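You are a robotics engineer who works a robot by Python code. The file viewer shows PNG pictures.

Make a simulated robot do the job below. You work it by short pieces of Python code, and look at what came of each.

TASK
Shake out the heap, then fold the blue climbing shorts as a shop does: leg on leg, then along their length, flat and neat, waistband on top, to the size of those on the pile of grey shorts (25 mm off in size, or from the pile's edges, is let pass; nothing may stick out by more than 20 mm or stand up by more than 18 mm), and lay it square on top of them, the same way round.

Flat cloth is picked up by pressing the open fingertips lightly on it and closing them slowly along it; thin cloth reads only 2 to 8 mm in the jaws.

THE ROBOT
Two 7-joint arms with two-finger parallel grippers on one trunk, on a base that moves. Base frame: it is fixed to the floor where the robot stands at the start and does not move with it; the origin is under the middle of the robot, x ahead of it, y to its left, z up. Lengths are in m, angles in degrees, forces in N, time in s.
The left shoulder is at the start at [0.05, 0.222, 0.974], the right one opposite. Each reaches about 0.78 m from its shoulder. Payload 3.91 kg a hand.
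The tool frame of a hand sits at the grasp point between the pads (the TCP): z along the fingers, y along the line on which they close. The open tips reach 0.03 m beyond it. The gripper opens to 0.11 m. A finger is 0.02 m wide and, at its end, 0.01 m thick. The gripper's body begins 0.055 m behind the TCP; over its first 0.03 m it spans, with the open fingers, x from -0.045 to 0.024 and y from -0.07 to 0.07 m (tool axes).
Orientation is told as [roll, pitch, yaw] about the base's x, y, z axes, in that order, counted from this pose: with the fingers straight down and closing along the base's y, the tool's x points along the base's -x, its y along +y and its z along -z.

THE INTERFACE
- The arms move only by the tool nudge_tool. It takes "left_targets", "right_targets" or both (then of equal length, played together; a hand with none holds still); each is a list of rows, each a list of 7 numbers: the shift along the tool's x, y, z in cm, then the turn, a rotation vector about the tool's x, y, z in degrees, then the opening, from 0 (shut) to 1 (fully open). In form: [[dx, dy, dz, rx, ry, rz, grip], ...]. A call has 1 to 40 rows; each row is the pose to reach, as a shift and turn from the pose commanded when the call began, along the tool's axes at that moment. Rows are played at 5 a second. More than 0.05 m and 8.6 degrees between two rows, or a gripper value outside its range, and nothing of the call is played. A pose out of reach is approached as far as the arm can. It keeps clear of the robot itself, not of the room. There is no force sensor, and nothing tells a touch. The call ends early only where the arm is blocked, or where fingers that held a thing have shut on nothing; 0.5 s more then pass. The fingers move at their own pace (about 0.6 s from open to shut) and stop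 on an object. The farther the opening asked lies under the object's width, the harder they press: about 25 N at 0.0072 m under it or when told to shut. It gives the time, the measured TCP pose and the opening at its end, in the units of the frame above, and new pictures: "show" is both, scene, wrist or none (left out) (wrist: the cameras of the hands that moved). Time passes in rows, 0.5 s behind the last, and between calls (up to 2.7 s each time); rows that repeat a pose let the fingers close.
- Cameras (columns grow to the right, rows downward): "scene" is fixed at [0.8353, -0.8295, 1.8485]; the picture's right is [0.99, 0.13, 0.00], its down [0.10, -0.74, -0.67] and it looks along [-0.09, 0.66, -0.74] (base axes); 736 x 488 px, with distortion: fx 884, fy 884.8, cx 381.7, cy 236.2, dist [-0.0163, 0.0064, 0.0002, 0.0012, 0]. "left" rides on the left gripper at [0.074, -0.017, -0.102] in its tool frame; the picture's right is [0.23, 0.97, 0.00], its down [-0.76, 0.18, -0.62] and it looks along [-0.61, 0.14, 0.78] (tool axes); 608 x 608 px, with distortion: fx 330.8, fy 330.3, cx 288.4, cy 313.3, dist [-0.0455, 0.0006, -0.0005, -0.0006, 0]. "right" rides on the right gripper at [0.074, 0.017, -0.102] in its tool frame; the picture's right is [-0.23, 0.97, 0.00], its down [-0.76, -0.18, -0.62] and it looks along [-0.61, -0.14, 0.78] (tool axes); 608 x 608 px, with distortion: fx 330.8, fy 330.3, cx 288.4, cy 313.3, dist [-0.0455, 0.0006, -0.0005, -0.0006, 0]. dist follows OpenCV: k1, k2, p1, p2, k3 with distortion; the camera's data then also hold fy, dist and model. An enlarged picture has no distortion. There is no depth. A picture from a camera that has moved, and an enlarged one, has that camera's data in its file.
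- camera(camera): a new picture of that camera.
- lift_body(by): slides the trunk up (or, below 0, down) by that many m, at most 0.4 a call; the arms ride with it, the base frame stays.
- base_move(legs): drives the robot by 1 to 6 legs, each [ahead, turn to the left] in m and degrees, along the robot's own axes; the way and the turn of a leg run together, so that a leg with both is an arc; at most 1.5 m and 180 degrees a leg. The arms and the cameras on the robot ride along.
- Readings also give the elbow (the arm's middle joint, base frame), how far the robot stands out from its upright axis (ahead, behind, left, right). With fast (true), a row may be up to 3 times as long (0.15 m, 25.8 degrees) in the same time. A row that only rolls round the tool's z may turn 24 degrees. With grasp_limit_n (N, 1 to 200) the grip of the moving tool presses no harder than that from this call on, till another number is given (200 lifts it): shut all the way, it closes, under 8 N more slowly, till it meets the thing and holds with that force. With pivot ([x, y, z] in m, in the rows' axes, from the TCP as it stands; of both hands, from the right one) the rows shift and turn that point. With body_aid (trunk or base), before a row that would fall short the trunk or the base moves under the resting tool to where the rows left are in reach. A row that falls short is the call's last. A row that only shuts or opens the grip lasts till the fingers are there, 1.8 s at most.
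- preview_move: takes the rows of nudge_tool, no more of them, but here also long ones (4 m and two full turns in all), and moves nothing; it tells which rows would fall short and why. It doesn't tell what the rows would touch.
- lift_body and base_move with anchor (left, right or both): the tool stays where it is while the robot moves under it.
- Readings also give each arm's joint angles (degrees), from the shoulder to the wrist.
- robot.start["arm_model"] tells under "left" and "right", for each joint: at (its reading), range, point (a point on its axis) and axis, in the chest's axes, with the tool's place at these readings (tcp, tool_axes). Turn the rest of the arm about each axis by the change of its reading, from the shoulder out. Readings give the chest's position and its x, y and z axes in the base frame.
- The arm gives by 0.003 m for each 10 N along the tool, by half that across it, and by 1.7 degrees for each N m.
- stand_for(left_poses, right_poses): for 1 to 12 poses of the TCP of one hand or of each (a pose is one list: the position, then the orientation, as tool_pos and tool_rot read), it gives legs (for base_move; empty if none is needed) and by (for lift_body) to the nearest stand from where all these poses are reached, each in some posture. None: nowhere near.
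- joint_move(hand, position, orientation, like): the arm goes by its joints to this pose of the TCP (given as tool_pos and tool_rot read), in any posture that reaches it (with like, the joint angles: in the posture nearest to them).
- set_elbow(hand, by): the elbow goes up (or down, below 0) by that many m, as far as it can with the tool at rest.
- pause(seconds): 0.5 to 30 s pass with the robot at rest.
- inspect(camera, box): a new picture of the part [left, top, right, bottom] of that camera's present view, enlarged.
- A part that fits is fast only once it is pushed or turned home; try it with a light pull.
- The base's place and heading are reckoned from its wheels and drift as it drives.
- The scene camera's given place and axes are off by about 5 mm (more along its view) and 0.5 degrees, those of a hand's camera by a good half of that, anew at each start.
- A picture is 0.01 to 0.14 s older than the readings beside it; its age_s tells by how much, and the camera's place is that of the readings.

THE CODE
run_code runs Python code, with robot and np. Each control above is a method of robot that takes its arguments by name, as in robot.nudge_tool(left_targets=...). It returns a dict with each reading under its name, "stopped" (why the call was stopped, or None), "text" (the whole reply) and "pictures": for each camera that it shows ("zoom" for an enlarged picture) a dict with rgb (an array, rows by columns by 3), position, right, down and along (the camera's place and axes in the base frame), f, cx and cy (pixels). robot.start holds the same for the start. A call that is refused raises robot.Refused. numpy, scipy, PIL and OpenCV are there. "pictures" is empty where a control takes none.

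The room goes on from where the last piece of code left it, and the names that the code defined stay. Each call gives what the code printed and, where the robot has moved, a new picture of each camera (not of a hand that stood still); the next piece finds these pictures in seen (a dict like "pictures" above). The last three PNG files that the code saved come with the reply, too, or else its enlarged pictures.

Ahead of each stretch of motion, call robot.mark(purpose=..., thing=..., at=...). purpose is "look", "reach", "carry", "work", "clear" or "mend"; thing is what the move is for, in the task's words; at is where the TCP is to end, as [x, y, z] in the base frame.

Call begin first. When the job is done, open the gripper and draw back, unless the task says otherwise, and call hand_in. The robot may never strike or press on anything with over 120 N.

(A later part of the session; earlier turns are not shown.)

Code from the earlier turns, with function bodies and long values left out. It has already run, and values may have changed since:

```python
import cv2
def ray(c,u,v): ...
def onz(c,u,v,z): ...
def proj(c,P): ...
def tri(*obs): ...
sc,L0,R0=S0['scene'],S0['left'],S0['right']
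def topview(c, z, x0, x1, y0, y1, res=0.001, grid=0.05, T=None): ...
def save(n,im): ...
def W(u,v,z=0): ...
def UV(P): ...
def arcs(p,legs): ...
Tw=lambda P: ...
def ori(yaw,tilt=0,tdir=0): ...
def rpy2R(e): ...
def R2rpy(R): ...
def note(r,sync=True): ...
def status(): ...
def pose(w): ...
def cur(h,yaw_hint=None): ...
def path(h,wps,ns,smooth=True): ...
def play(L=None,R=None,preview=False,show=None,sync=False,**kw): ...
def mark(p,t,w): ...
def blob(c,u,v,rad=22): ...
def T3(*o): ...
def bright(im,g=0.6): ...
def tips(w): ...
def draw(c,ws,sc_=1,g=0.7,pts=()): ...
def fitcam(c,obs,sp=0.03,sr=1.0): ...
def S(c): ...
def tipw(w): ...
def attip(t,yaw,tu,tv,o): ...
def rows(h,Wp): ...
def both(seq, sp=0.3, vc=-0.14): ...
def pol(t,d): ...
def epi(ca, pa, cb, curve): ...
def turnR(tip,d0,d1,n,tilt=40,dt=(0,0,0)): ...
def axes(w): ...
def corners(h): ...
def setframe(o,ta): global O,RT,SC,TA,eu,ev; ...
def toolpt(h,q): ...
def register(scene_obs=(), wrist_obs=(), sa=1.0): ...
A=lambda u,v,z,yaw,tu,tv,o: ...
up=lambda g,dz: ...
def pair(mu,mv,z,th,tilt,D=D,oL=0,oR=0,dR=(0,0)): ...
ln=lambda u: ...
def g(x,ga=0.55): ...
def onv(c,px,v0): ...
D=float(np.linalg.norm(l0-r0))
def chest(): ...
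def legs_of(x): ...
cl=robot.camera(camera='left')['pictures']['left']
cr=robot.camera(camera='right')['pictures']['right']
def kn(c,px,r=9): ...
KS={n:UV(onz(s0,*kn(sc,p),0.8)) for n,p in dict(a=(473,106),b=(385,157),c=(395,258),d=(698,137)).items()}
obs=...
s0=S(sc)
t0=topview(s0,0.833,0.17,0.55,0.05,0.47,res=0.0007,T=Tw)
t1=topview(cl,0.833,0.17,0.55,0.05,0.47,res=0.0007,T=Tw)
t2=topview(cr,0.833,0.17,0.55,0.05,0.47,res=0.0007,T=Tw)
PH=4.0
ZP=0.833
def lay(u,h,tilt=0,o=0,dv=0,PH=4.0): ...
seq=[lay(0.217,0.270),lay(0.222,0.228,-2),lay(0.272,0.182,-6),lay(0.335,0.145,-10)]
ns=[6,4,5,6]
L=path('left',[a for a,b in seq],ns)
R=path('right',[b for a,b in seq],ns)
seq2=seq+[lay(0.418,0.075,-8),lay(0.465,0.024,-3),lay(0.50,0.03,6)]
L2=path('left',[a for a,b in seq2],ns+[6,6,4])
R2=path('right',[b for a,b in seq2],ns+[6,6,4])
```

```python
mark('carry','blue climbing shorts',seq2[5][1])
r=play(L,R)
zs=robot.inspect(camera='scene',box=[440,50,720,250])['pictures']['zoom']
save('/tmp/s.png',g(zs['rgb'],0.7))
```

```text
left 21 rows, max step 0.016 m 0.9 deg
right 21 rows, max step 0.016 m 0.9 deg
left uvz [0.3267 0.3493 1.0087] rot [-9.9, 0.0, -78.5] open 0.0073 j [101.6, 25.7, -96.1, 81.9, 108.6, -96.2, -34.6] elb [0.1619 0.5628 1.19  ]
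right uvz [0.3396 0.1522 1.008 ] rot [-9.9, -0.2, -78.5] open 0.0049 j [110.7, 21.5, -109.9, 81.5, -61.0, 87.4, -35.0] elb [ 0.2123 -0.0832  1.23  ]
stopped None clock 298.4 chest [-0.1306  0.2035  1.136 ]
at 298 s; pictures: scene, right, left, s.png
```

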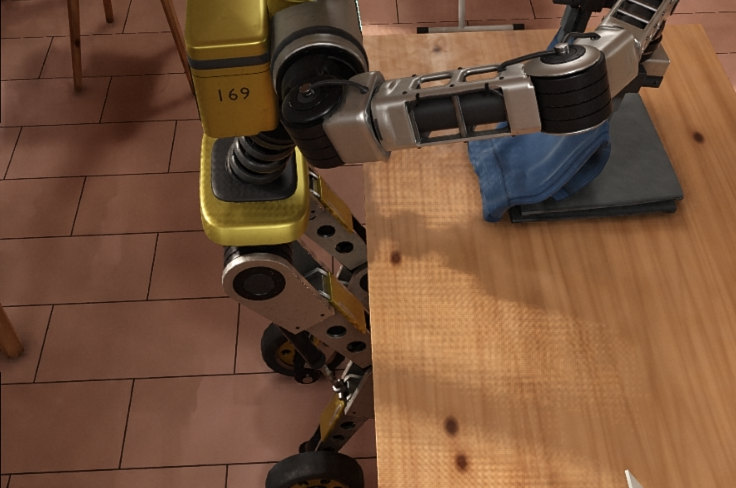

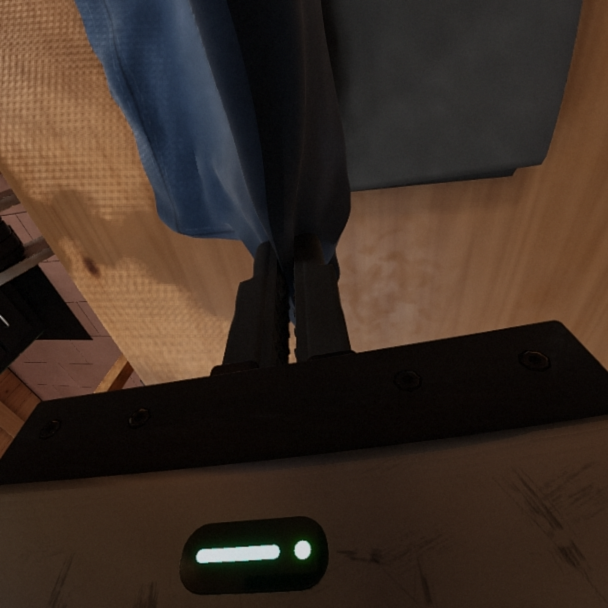

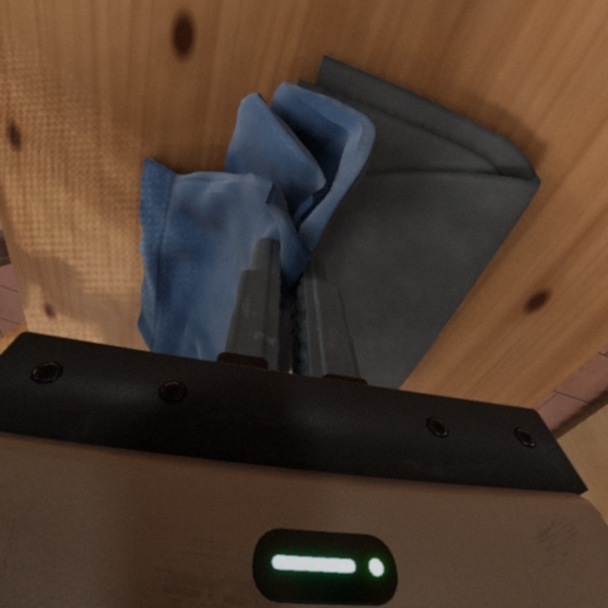

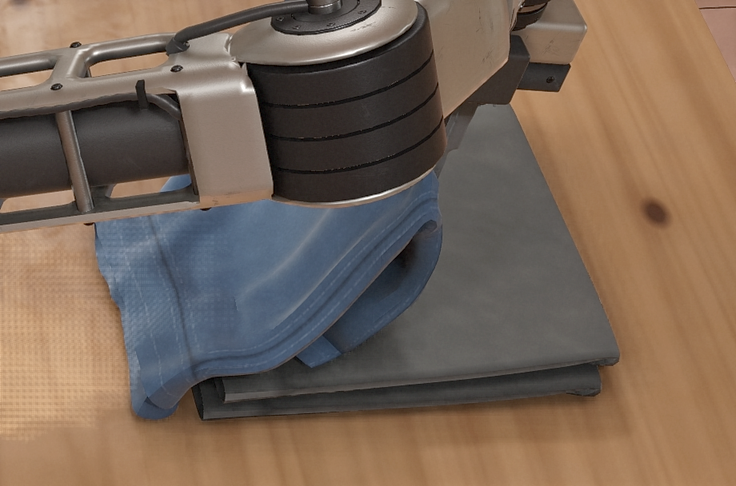

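```python
sq=[lay(0.412,0.085,-8),lay(0.462,0.026,-3)]
L=path('left',[a for a,b in sq],[7,8]); R=path('right',[b for a,b in sq],[7,8])
mark('carry','blue climbing shorts',sq[-1][1])
r=play(L,R)
zs=robot.inspect(camera='scene',box=[440,50,720,250])['pictures']['zoom']
save('/tmp/s.png',g(zs['rgb'],0.7))
```

```text
left 15 rows, max step 0.016 m 0.8 deg
right 15 rows, max step 0.016 m 0.8 deg
left uvz [0.4493 0.3576 0.8903] rot [-3.0, 0.1, -78.5] open 0.0074 j [87.7, 6.7, -100.7, 38.6, 98.6, -84.1, -59.3] elb [0.1959 0.4686 1.12  ]
right uvz [0.4631 0.1605 0.8895] rot [-3.2, -0.3, -78.3] open 0.0049 j [91.3, 3.7, -112.7, 37.6, -69.4, 80.4, -58.2] elb [0.2347 0.0107 1.135 ]
stopped None clock 301.9 chest [-0.1308  0.2035  1.1361]
at 302 s; pictures: scene, right, left, s.png
```

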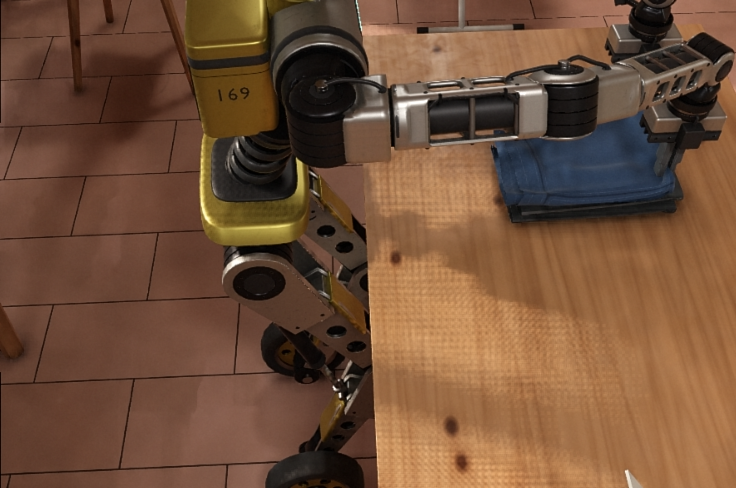

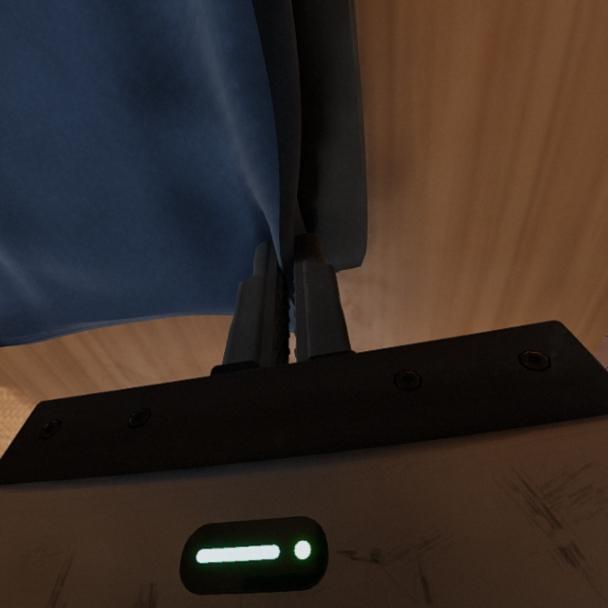

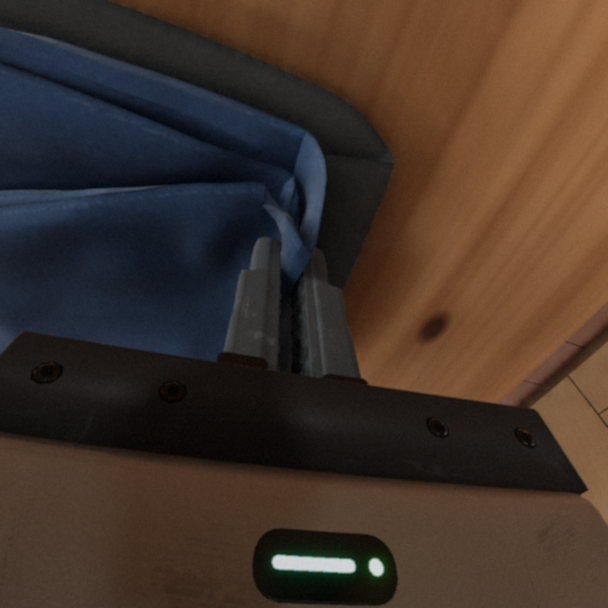

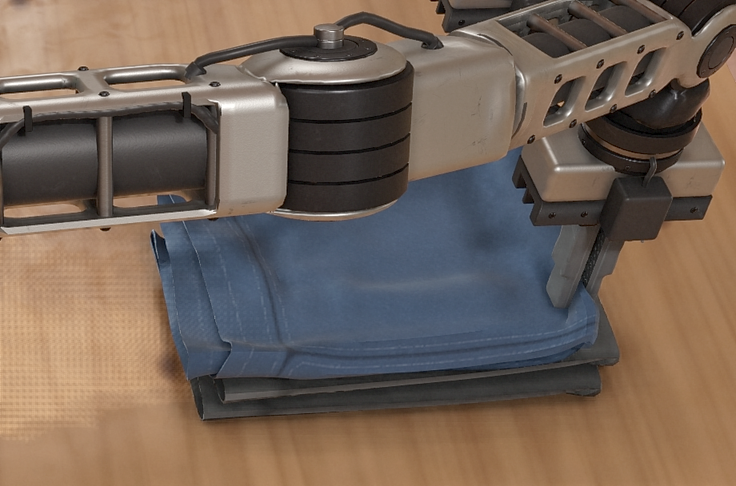

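```python
cz=S(zs)
for n,px,z in[('back waist R',(188,378),0.838),('front waist R',(215,376),0.843),('lower waist L',(151,232),0.835),('R edge mid',(400,371),0.838),('fold R',(597,340),0.845),('grey top wR',(222,392),0.832),('grey fold R',(618,357),0.831),('grey bottom',(201,410),0.812)]:
    print(n,UV(onz(cz,*px,z)).round(3))
cl=seen['left'] if False else robot.camera(camera='left')['pictures']['left']; cr=robot.camera(camera='right')['pictures']['right']
t0=topview(cz,0.84,0.17,0.55,0.05,0.47,res=0.0007,T=Tw)
t1=topview(cl,0.838,0.17,0.55,0.05,0.47,res=0.0007,T=Tw)
t2=topview(cr,0.84,0.17,0.55,0.05,0.47,res=0.0007,T=Tw)
save('/tmp/t.png',np.hstack([g(t0,0.7),g(t1,0.6),g(t2,0.6)]))
print(proj(cz,toolpt('right',[-0.01,0,0.029])))
```

```text
back waist R [0.202 0.122 0.838]
front waist R [0.219 0.119 0.843]
lower waist L [0.197 0.266 0.835]
R edge mid [0.341 0.123 0.838]
fold R [0.473 0.138 0.845]
grey top wR [0.224 0.115 0.832]
grey fold R [0.49  0.136 0.831]
grey bottom [0.213 0.118 0.812]
[[582.2076 310.5859]]
at 302 s; pictures: t.png
```

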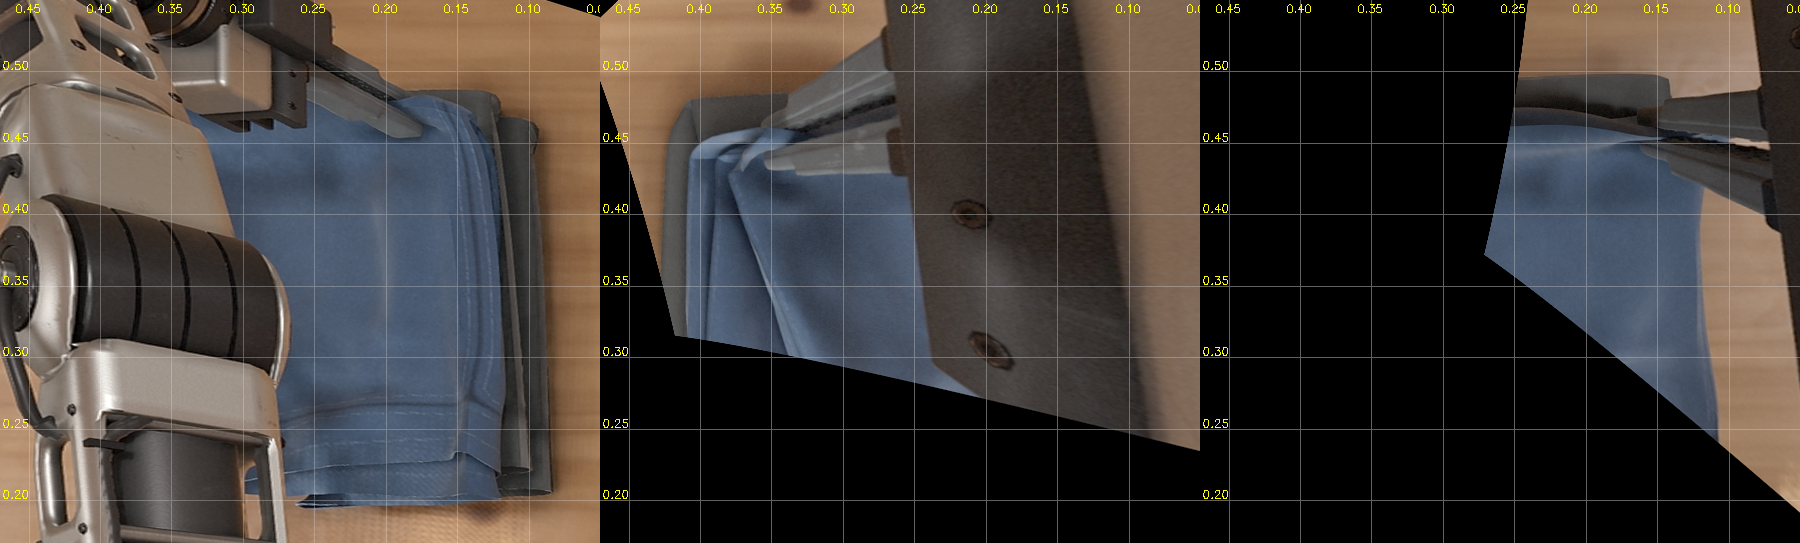

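```python
sq=[lay(0.475,0.022,-1),lay(0.476,0.022,0),lay(0.487,0.024,4,o=0.020),lay(0.513,0.028,10,o=0.026),lay(0.515,0.05,11,o=0.03),lay(0.50,0.09,8,o=0.03)]
ns=[4,1,3,5,2,3]
L=path('left',[a for a,b in sq],ns); R=path('right',[b for a,b in sq],ns)
r=play(L,R,preview=True); print(R.round(3))
```

```text
left 18 rows, max step 0.016 m 1.6 deg
right 18 rows, max step 0.016 m 1.6 deg
every row is in reach
[[  0.468   0.161   0.887 -86.     -2.758  -0.193   0.   ]
 [  0.472   0.161   0.886 -86.     -2.302  -0.161   0.   ]
 [  0.474   0.162   0.885 -86.     -1.691  -0.118   0.   ]
 [  0.476   0.162   0.885 -86.     -0.998  -0.07    0.   ]
 [  0.476   0.162   0.885 -86.      0.      0.      0.   ]
 [  0.478   0.162   0.885 -86.      1.248   0.087   0.005]
 [  0.481   0.162   0.886 -86.      2.641   0.185   0.014]
 [  0.485   0.162   0.887 -86.      3.99    0.279   0.02 ]
 [  0.489   0.163   0.887 -86.      5.316   0.372   0.022]
 [  0.495   0.163   0.888 -86.      6.689   0.468   0.023]
 [  0.501   0.163   0.888 -86.      7.997   0.559   0.024]
 [  0.505   0.164   0.889 -86.      9.13    0.638   0.025]
 [  0.508   0.164   0.891 -86.      9.976   0.698   0.026]
 [  0.509   0.164   0.899 -86.     10.641   0.744   0.028]
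 [  0.509   0.164   0.912 -86.     10.973   0.767   0.03 ]
 [  0.507   0.164   0.925 -86.     10.619   0.743   0.03 ]
 [  0.503   0.163   0.938 -86.      9.599   0.671   0.03 ]
 [  0.496   0.163   0.953 -86.      7.981   0.558   0.03 ]]
at 302 s; pictures: scene
```

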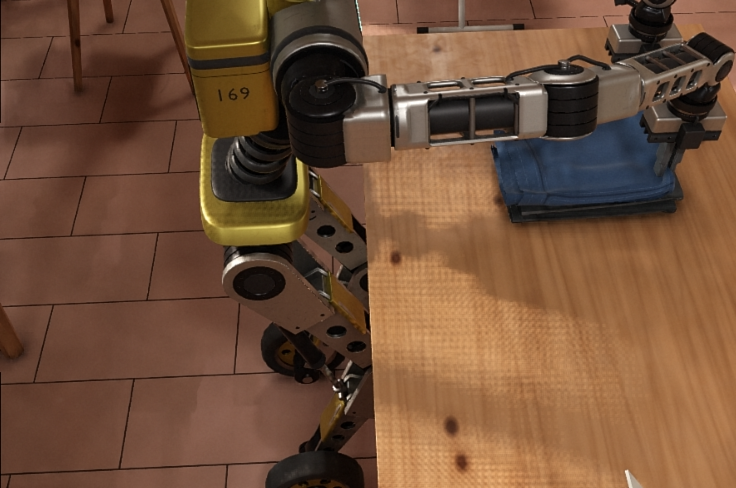

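```python
sq=[lay(0.475,0.022,0)]
L=path('left',[a for a,b in sq],[4]); R=path('right',[b for a,b in sq],[4])
mark('carry','blue climbing shorts',sq[-1][1])
r=play(L,R)
sq=[lay(0.475,0.022,0.5,o=0.018),lay(0.483,0.023,3,o=0.022),lay(0.513,0.028,10,o=0.026),lay(0.515,0.05,11,o=0.03),lay(0.50,0.09,8,o=0.03)]
ns=[1,2,5,2,3]
L=path('left',[a for a,b in sq],ns); R=path('right',[b for a,b in sq],ns)
mark('clear','blue climbing shorts',sq[-1][1])
r=play(L,R)
zs=robot.inspect(camera='scene',box=[460,70,720,240])['pictures']['zoom']
save('/tmp/s.png',g(zs['rgb'],0.7))
```

```text
left 4 rows, max step 0.003 m 0.8 deg
right 4 rows, max step 0.003 m 0.8 deg
left uvz [0.4609 0.3586 0.8862] rot [-0.1, 0.2, -78.5] open 0.0074 j [87.2, 5.9, -100.7, 36.8, 97.0, -81.4, -60.0] elb [0.1964 0.4645 1.118 ]
right uvz [0.4746 0.1612 0.8853] rot [0.0, -0.1, -78.4] open 0.0049 j [90.8, 3.3, -113.1, 36.7, -70.8, 77.3, -58.3] elb [0.2348 0.0116 1.133 ]
stopped None clock 303.2 chest [-0.1307  0.2034  1.1361]
left 13 rows, max step 0.016 m 1.6 deg
right 13 rows, max step 0.016 m 1.6 deg
left uvz [0.4821 0.3601 0.9535] rot [8.1, 0.2, -78.4] open 0.0306 j [95.2, 8.6, -102.4, 43.2, 97.4, -79.2, -56.4] elb [0.1942 0.4789 1.158 ]
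right uvz [0.4957 0.1627 0.9527] rot [8.1, 0.1, -78.4] open 0.03 j [99.4, 6.0, -114.1, 43.3, -71.2, 74.7, -54.9] elb [ 0.233  -0.0022  1.176 ]
stopped None clock 306.2 chest [-0.1306  0.2035  1.1352]
at 306 s; pictures: scene, right, left, s.png
```

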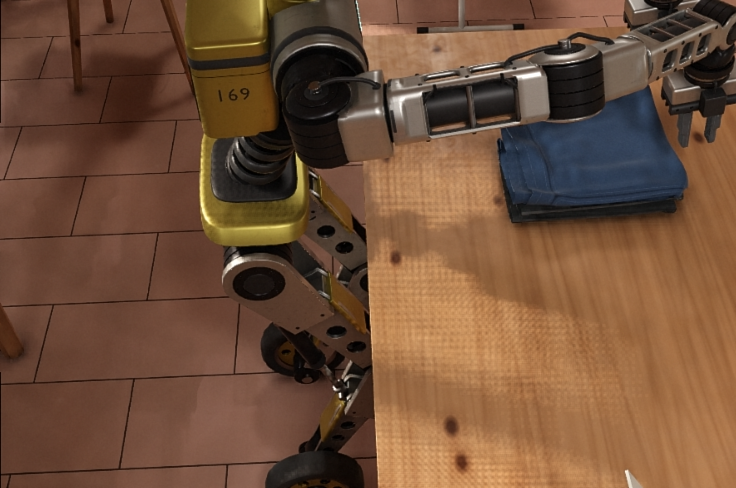

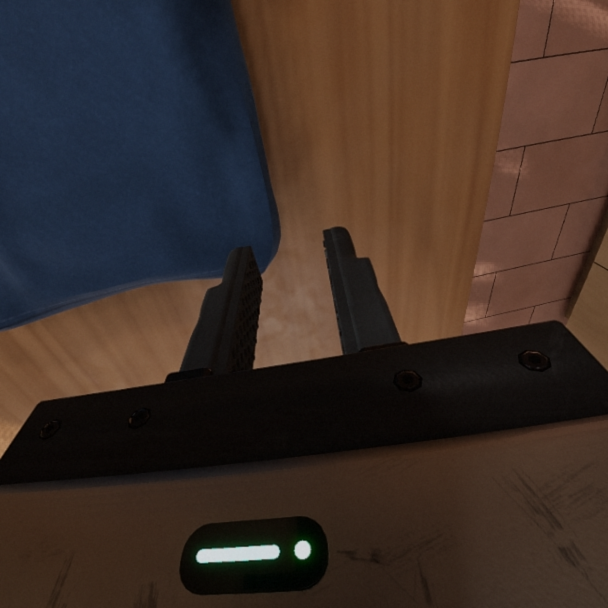

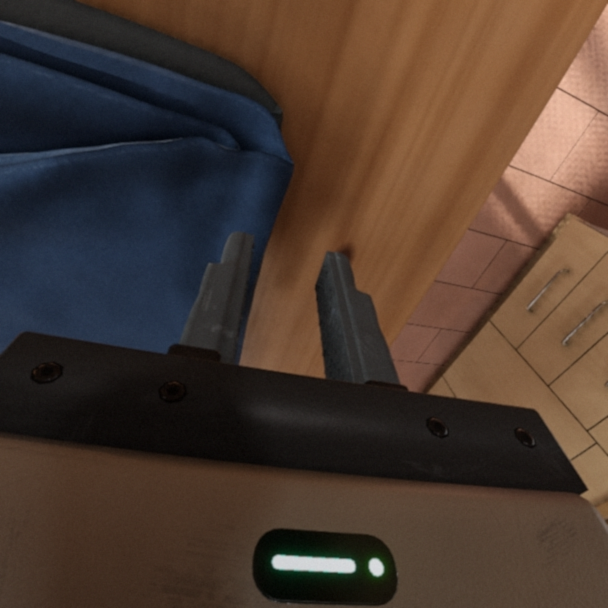

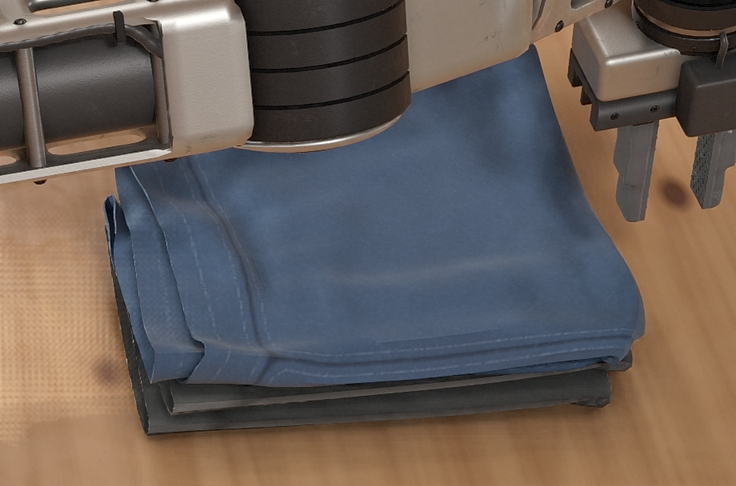

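```python
wl=[0.31,0.49,1.03,-86,0,-22,0.11]; wr=[0.22,-0.22,0.99,-80,5,0,0.11]
cl0=cur('left'); cr0=cur('right')
L=path('left',[[0.43,0.40,1.0,-86,4,-7,0.07],wl],[5,9]); R=path('right',[[0.42,0.06,0.99,-84,6,0,0.07],wr],[5,9])
r=play(L,R,preview=True)
if 'every row is in reach' in r['text']:
    mark('clear','blue climbing shorts',wr)
    r=play(L,R)
    zs=robot.inspect(camera='scene',box=[470,60,720,240])['pictures']['zoom']
    save('/tmp/s.png',g(zs['rgb'],0.7))
```

```text
left 14 rows, max step 0.019 m 1.8 deg
right 14 rows, max step 0.045 m 0.7 deg
every row is in reach
left 14 rows, max step 0.019 m 1.8 deg
right 14 rows, max step 0.045 m 0.7 deg
left uvz [0.3098 0.4898 1.0312] rot [-1.4, -21.9, -78.1] open 0.11 j [100.4, 58.1, -90.9, 92.3, 114.6, -86.4, -55.4] elb [0.0517 0.6842 1.1671]
right uvz [ 0.2203 -0.2203  0.9904] rot [4.8, -0.7, -72.6] open 0.11 j [133.4, 100.8, -119.1, 117.0, -92.2, 101.1, -77.5] elb [-0.0594 -0.3098  1.102 ]
stopped None clock 310.0 chest [-0.1306  0.2035  1.1359]
at 310 s; pictures: scene, right, left, s.png
```

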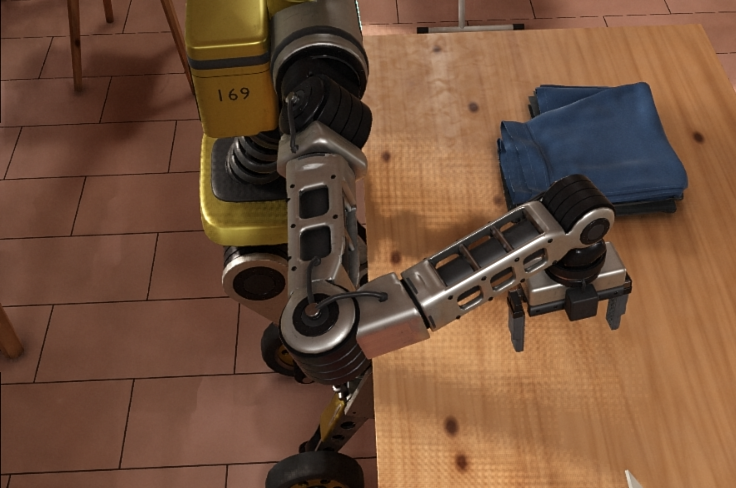

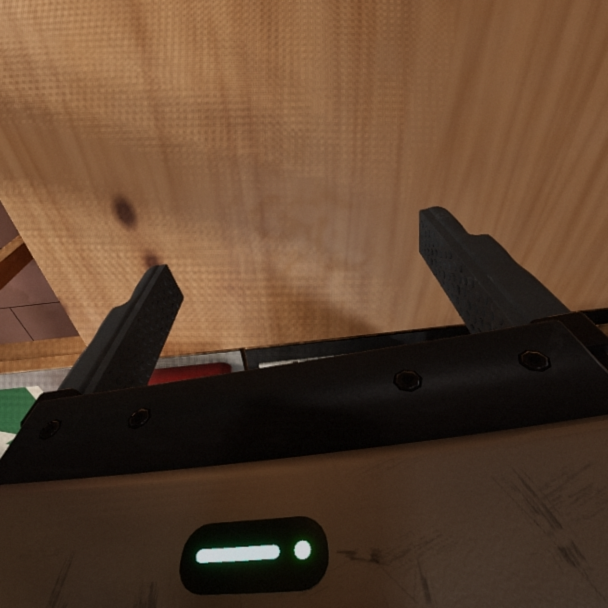

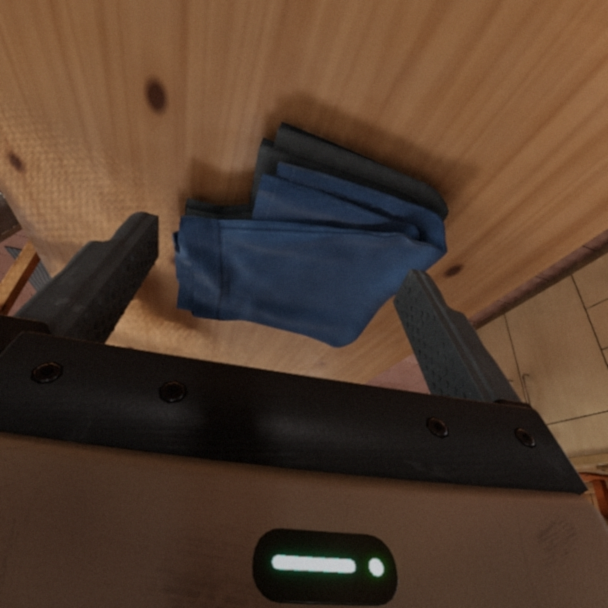

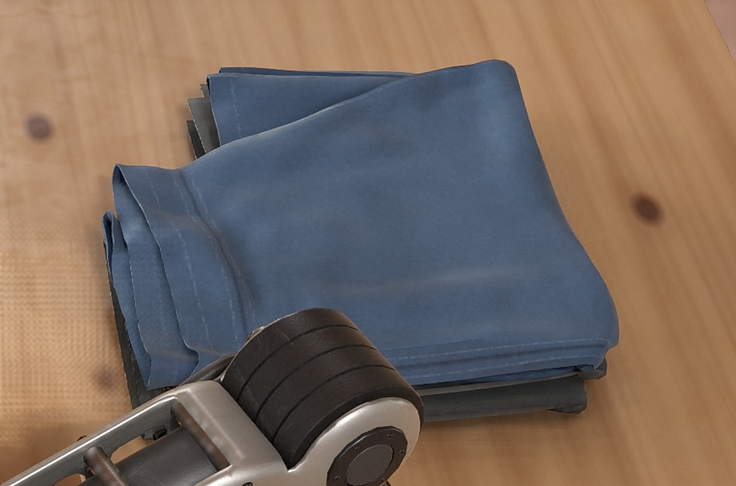

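```python
zl=robot.inspect(camera='left',box=[160,90,460,390])['pictures']['zoom']
zl2=robot.inspect(camera='left',box=[160,185,300,325])['pictures']['zoom']
zl3=robot.inspect(camera='left',box=[320,170,470,320])['pictures']['zoom']
zs2=robot.inspect(camera='scene',box=[480,110,610,210])['pictures']['zoom']
save('/tmp/a.png',g(zl['rgb'],0.55)); save('/tmp/b.png',np.hstack([g(zl2['rgb'],0.55),g(zl3['rgb'],0.55)])); save('/tmp/c.png',g(zs2['rgb'],0.65))
```

```text
at 310 s; pictures: a.png, b.png, c.png
```

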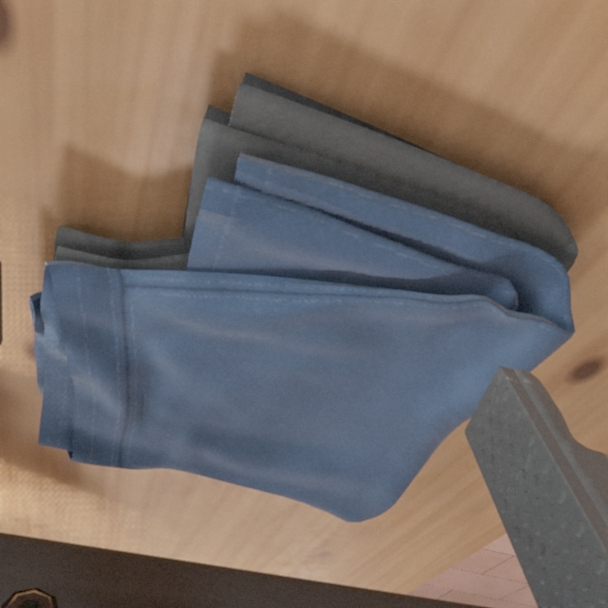

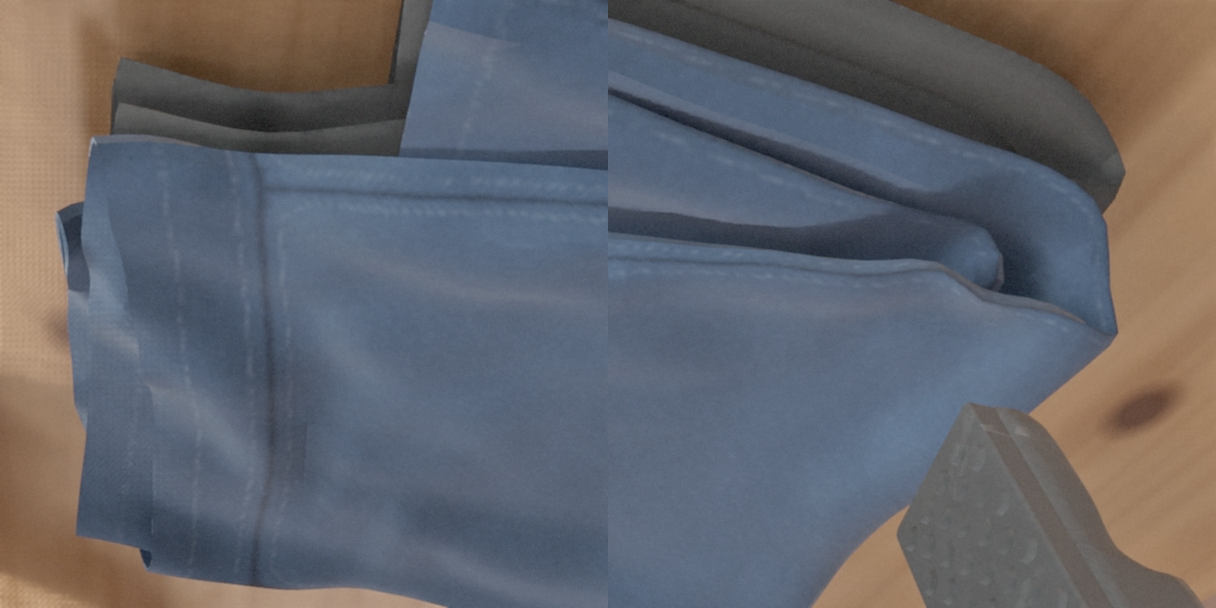

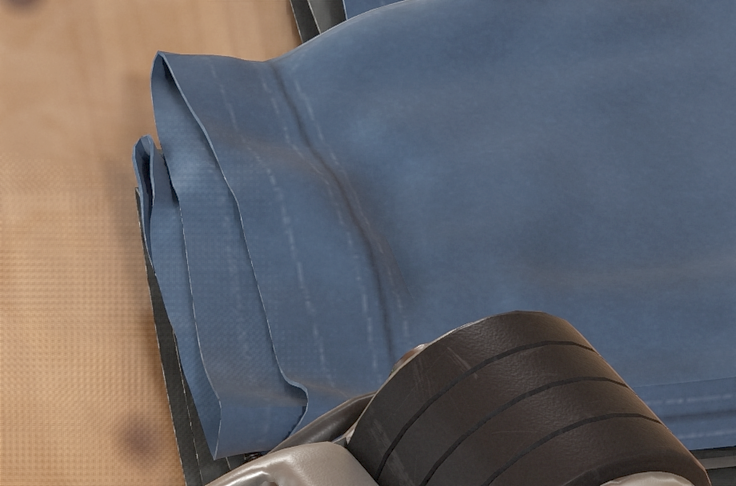

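```python
cz=S(zs); c2=S(zs2)
pts=[('top waist L',(c2,161,52),(zl2,93,139)),('lower waist L',(c2,145,137),(zl2,62,212)),('back waist R',(c2,216,458),(zl2,78,535)),
('hem upper leg',(cz,208,75),(zl,207,177)),('hem lower leg',(cz,221,68),(zl,240,154)),('fold L top',(cz,505,61),(zl,574,332)),
('band L seam',(c2,270,62),(zl2,255,155)),('front waist R bump',(c2,306,395),(zl2,143,552)),('grey hem',(cz,201,85),(zl,209,106))]
for n,a,b in pts:
    P,e=T3(a,b); print(n,P.round(3),e)
t0=topview(cz,0.848,0.17,0.55,0.05,0.47,res=0.0007,T=Tw); t1=topview(zl,0.848,0.17,0.55,0.05,0.47,res=0.0007,T=Tw); t2=topview(S(sc),0.833,0.17,0.55,0.05,0.47,res=0.0007,T=Tw)
save('/tmp/t.png',np.hstack([g(t0,0.7),g(t1,0.6),g(t2,0.7)]))
zs3=robot.inspect(camera='scene',box=[488,115,548,165])['pictures']['zoom']; zl4=robot.inspect(camera='left',box=[165,205,225,275])['pictures']['zoom']
save('/tmp/c.png',g(zs3['rgb'],0.55)); save('/tmp/b.png',g(zl4['rgb'],0.5))
```

```text
top waist L [0.221 0.315 0.847] [0.0008, 0.0008]
lower waist L [0.211 0.277 0.841] [0.0007, 0.0007]
back waist R [0.214 0.113 0.85 ] [0.0021, 0.0021]
hem upper leg [0.292 0.399 0.848] [0.0007, 0.0007]
hem lower leg [0.304 0.412 0.843] [0.0006, 0.0006]
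fold L top [0.487 0.389 0.862] [0.0018, 0.0018]
band L seam [0.26  0.316 0.839] [0.0015, 0.0015]
front waist R bump [0.242 0.13  0.86 ] [0.0003, 0.0003]
grey hem [0.29  0.417 0.826] [0.0044, 0.0044]
at 310 s; pictures: t.png, c.png, b.png
```

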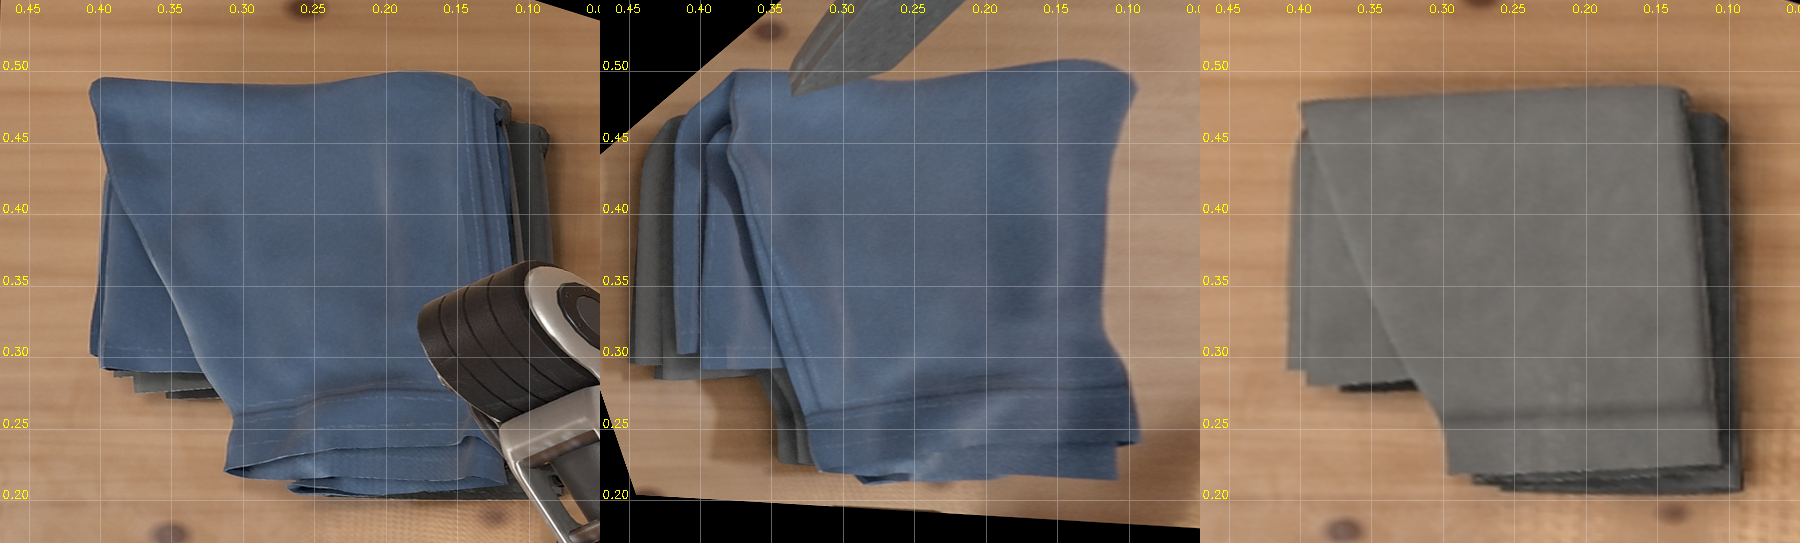

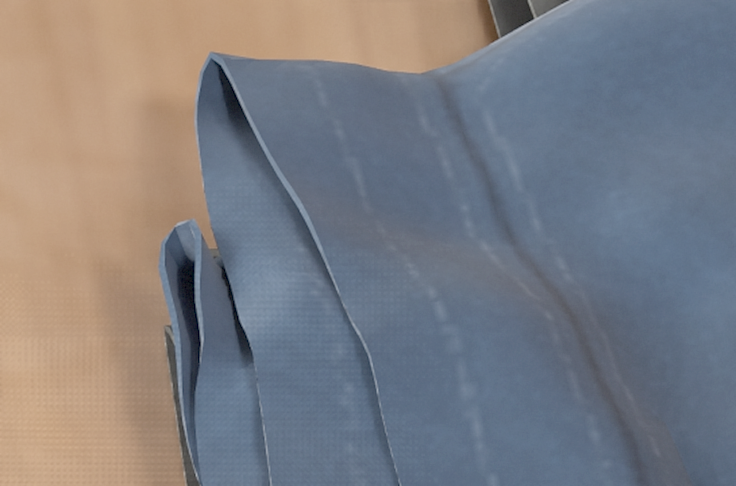

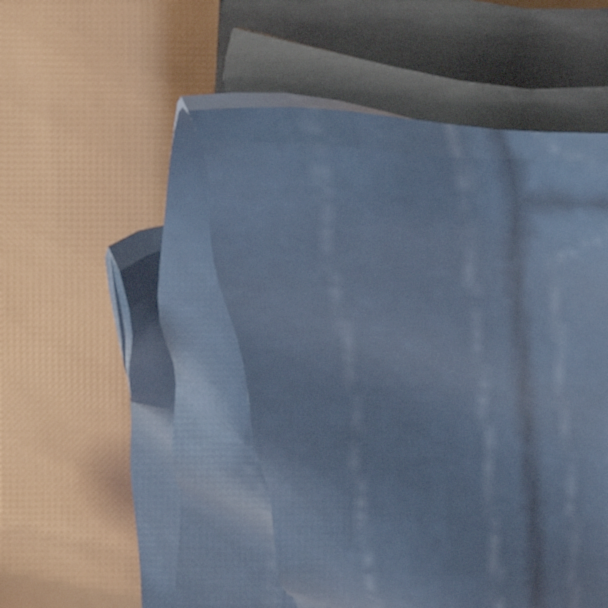

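```python
zs4=robot.inspect(camera='scene',box=[610,140,710,225])['pictures']['zoom']; c4=S(zs4)
zl5=robot.inspect(camera='left',box=[290,270,400,380])['pictures']['zoom']
im=g(zs4['rgb'],0.55).copy(); im2=g(zl5['rgb'],0.55).copy()
for vv,col in((0.135,(255,255,0)),):
    for z in np.arange(0.80,0.881,0.01):
        p=proj(c4,[W(0.495,vv,z),W(0.515,vv,z)]).astype(int); cv2.line(im,tuple(p[0]),tuple(p[1]),col,1); cv2.putText(im,'%.2f'%z,tuple(p[1]),0,0.4,col,1)
        p=proj(zl5,[W(0.47,vv,z),W(0.50,vv,z)]).astype(int); cv2.line(im2,tuple(p[0]),tuple(p[1]),col,1); cv2.putText(im2,'%.2f'%z,tuple(p[1]),0,0.4,col,1)
save('/tmp/c.png',im); save('/tmp/b.png',im2)
print(UV(zl5['position']),UV(c4['position']))
```

```text
[0.2878 0.5946 1.0991] [-0.0383 -0.8328  1.8397]
at 310 s; pictures: c.png, b.png
```

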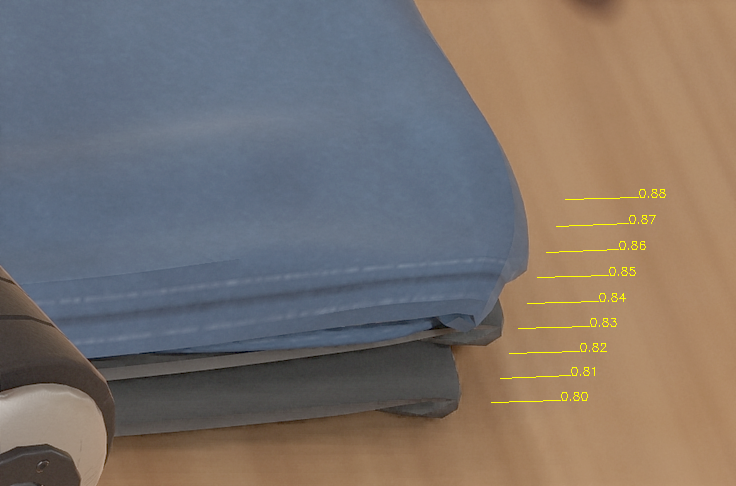

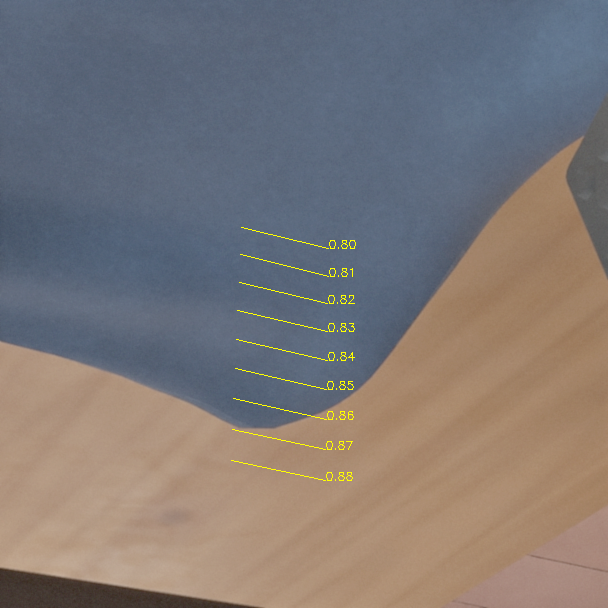

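```python
P=lambda u,v,z,o=0.008,yaw=-80: A(u,v,z,yaw,0,0,o)
wps=[A(0.40,0.04,0.925,-80,2,0,0.04),P(0.477,0.149,0.885),P(0.478,0.150,0.858),P(0.478,0.150,0.842),P(0.478,0.150,0.842)]
R=path('right',wps,[7,6,3,3,3])
r=play(None,R,preview=True)
if 'every row is in reach' in r['text']:
    mark('work','blue climbing shorts',wps[-1])
    r=play(None,R)
    zs4=robot.inspect(camera='scene',box=[610,140,710,225])['pictures']['zoom']
    save('/tmp/c.png',g(zs4['rgb'],0.55))
```

```text
right 22 rows, max step 0.056 m 0.5 deg
every row is in reach
right 22 rows, max step 0.056 m 0.5 deg
Traceback (most recent call last):
  File "code123", line 7, in <module>
    r=play(None,R)
  File "code10", line 53, in play
    r=robot.nudge_tool(**a,**kw)
Refused: row 1 steps farther than a row can; nothing moved
at 310 s; pictures: scene
```

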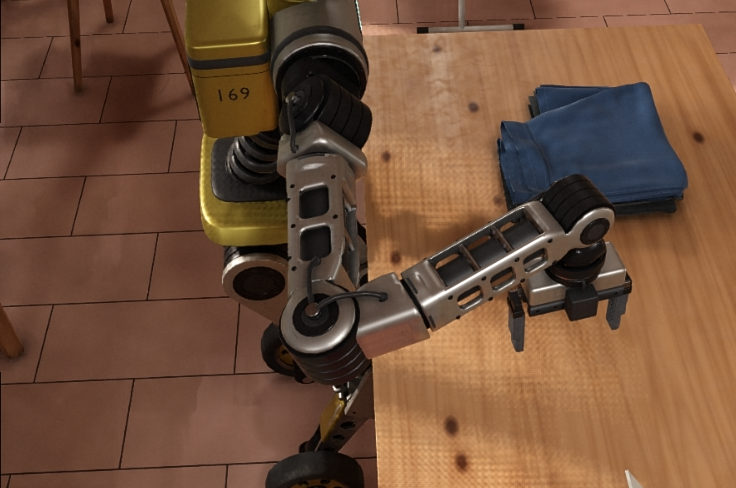

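```python
wps=[A(0.24,-0.19,0.958,-80,5,0,0.10),A(0.40,0.04,0.925,-80,2,0,0.04),P(0.477,0.149,0.885),P(0.478,0.150,0.858),P(0.478,0.150,0.842),P(0.478,0.150,0.842),P(0.478,0.150,0.862),P(0.485,0.150,0.915)]
R=path('right',wps,[2,8,6,3,3,3,3,4])
mark('work','blue climbing shorts',wps[4])
r=play(None,R)
zs4=robot.inspect(camera='scene',box=[610,140,710,225])['pictures']['zoom']; c4=S(zs4)
zl5=robot.inspect(camera='left',box=[290,270,400,380])['pictures']['zoom']
def scale(zs4,zl5):
    c4=S(zs4); im=g(zs4['rgb'],0.55).copy(); im2=g(zl5['rgb'],0.55).copy(); col=(255,255,0); vv=0.135
    for z in np.arange(0.80,0.881,0.01):
        p=proj(c4,[W(0.495,vv,z),W(0.515,vv,z)]).astype(int); cv2.line(im,tuple(p[0]),tuple(p[1]),col,1); cv2.putText(im,'%.2f'%z,tuple(p[1]),0,0.4,col,1)
        p=proj(zl5,[W(0.47,vv,z),W(0.50,vv,z)]).astype(int); cv2.line(im2,tuple(p[0]),tuple(p[1]),col,1); cv2.putText(im2,'%.2f'%z,tuple(p[1]),0,0.4,col,1)
    save('/tmp/c.png',im); save('/tmp/b.png',im2)
scale(zs4,zl5)
```

```text
right 32 rows, max step 0.041 m 0.5 deg
left uvz [0.3098 0.4897 1.0313] rot [-1.4, -21.8, -78.1] open 0.11 j [100.5, 58.1, -90.9, 92.2, 114.6, -86.4, -55.4] elb [0.0517 0.6842 1.1671]
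right uvz [0.4855 0.1499 0.9449] rot [0.0, -0.2, -72.7] open 0.0081 j [95.8, 3.5, -110.6, 33.7, -70.1, 84.0, -67.0] elb [0.2337 0.0108 1.159 ]
stopped None clock 317.3 chest [-0.1306  0.2035  1.1355]
at 317 s; pictures: scene, right, c.png, b.png
```

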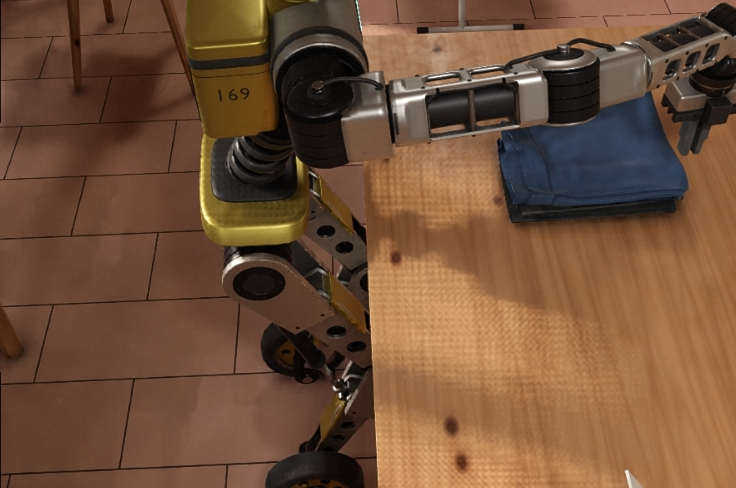

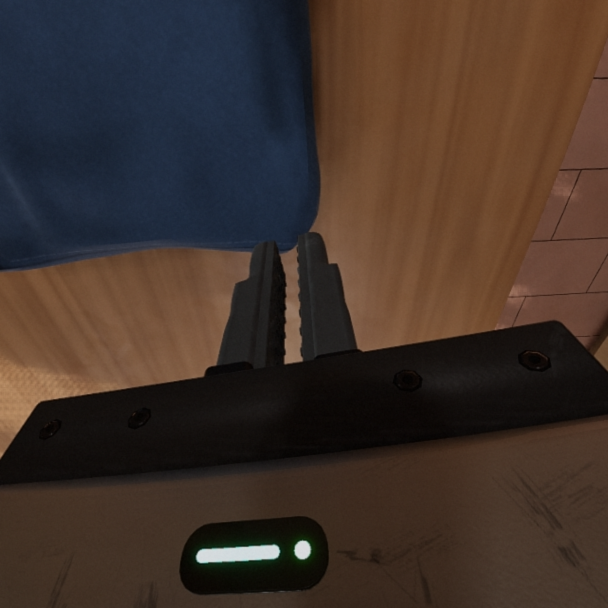

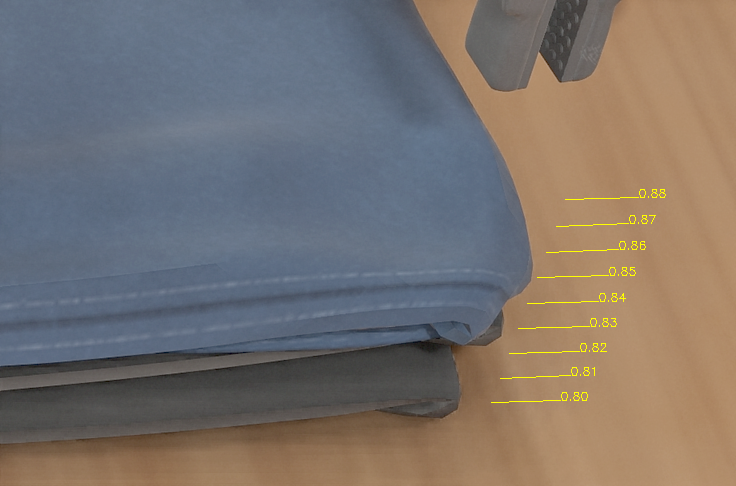

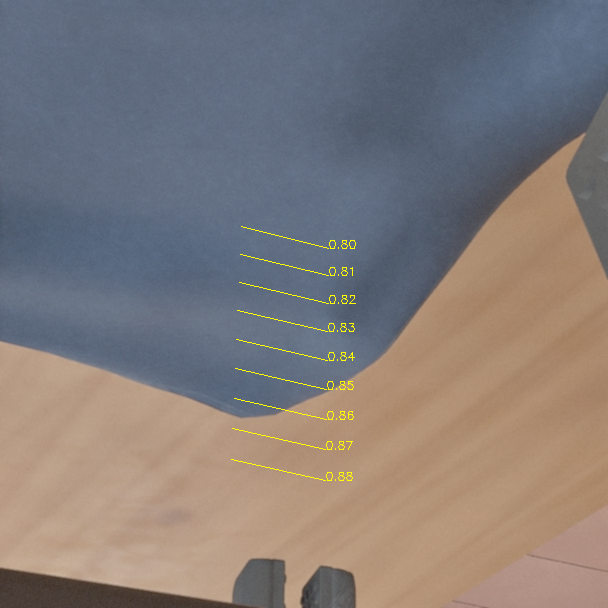

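```python
zr=robot.inspect(camera='right',box=[150,120,350,320])['pictures']['zoom']
x=zr['rgb'].astype(float); x=np.clip((x-8)/80,0,1); im=(255*x**0.8).astype('u1').copy()
for px in[(100,293),(300,277),(420,270),(490,271)]:
    pts=[]
    for z in np.arange(0.84,0.8751,0.005):
        Pw=onz(c4,*px,z); q=proj(zr,Pw)[0]; cv2.circle(im,tuple(q.astype(int)),2,(255,255,0),-1)
        if px[0] in(420,): cv2.putText(im,'%.3f'%z,(int(q[0])+4,int(q[1])+3),0,0.33,(255,255,0),1)
save('/tmp/a.png',im)
```

```text
at 317 s; pictures: a.png
```

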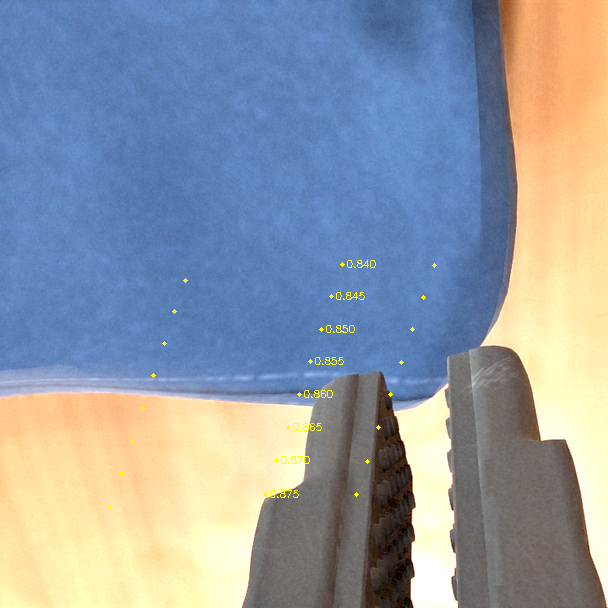

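```python
cs=S(robot.inspect(camera='scene',box=[590,70,720,225])['pictures']['zoom'])
cr=robot.camera(camera='right')['pictures']['right']; zl=robot.inspect(camera='left',box=[160,90,460,390])['pictures']['zoom']
czo=S(zs)   # earlier free view
def isblue(c,Pw):
    q=proj(c,Pw); im=cv2.GaussianBlur(c['rgb'],(0,0),0.8).astype('f4')
    s=cv2.remap(im,q[:,0].astype('f4')[None],q[:,1].astype('f4')[None],cv2.INTER_LINEAR)[0]
    ok=(q[:,0]>0)&(q[:,0]<im.shape[1]-1)&(q[:,1]>0)&(q[:,1]<im.shape[0]-1)
    return (s[:,2]>1.25*s[:,0]),ok
us=np.arange(0.44,0.53,0.0005)
for v in np.arange(0.14,0.40,0.02):
    out=[]
    for n,c in(('scene',cs),('scene0',czo),('right',cr),('left',zl)):
        b,ok=isblue(c,np.array([W(u,v,0.852) for u in us]))
        if not ok.all() or not b.any(): out.append((n,None)); continue
        uf=us[np.nonzero(b)[0].max()]; cp=UV(c['position']); sl=(uf-cp[0])/(cp[2]-0.852)
        out.append((n,round(uf,4),round(sl,2)))
    print(round(v,2),out)
```

```text
0.14 [('scene', np.float64(0.493), np.float64(0.54)), ('scene0', np.float64(0.4905), np.float64(0.54)), ('right', np.float64(0.4985), np.float64(0.05)), ('left', np.float64(0.4955), np.float64(0.84))]
0.16 [('scene', np.float64(0.4955), np.float64(0.54)), ('scene0', np.float64(0.4955), np.float64(0.54)), ('right', np.float64(0.5025), np.float64(0.07)), ('left', np.float64(0.499), np.float64(0.85))]
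0.18 [('scene', np.float64(0.496), np.float64(0.54)), ('scene0', np.float64(0.497), np.float64(0.54)), ('right', np.float64(0.5015), np.float64(0.06)), ('left', np.float64(0.4985), np.float64(0.85))]
0.2 [('scene', np.float64(0.4935), np.float64(0.54)), ('scene0', np.float64(0.495), np.float64(0.54)), ('right', np.float64(0.4995), np.float64(0.05)), ('left', np.float64(0.4955), np.float64(0.84))]
0.22 [('scene', np.float64(0.491), np.float64(0.54)), ('scene0', np.float64(0.4915), np.float64(0.54)), ('right', np.float64(0.499), np.float64(0.05)), ('left', np.float64(0.4925), np.float64(0.83))]
0.24 [('scene', np.float64(0.486), np.float64(0.53)), ('scene0', np.float64(0.488), np.float64(0.53)), ('right', np.float64(0.498), np.float64(0.04)), ('left', np.float64(0.489), np.float64(0.81))]
0.26 [('scene', np.float64(0.4845), np.float64(0.53)), ('scene0', np.float64(0.487), np.float64(0.53)), ('right', None), ('left', np.float64(0.487), np.float64(0.81))]
0.28 [('scene', np.float64(0.4855), np.float64(0.53)), ('scene0', np.float64(0.487), np.float64(0.53)), ('right', None), ('left', np.float64(0.4875), np.float64(0.81))]
0.3 [('scene', np.float64(0.487), np.float64(0.53)), ('scene0', np.float64(0.488), np.float64(0.53)), ('right', None), ('left', np.float64(0.489), np.float64(0.81))]
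0.32 [('scene', np.float64(0.4885), np.float64(0.53)), ('scene0', np.float64(0.4885), np.float64(0.53)), ('right', None), ('left', np.float64(0.484), np.float64(0.79))]
0.34 [('scene', np.float64(0.4895), np.float64(0.53)), ('scene0', np.float64(0.4895), np.float64(0.53)), ('right', None), ('left', np.float64(0.4805), np.float64(0.78))]
0.36 [('scene', np.float64(0.4905), np.float64(0.54)), ('scene0', np.float64(0.4905), np.float64(0.54)), ('right', None), ('left', np.float64(0.496), np.float64(0.84))]
0.38 [('scene', None), ('scene0', np.float64(0.492), np.float64(0.54)), ('right', None), ('left', None)]
at 317 s; pictures: 348_zoom.png, 350_zoom.png
```

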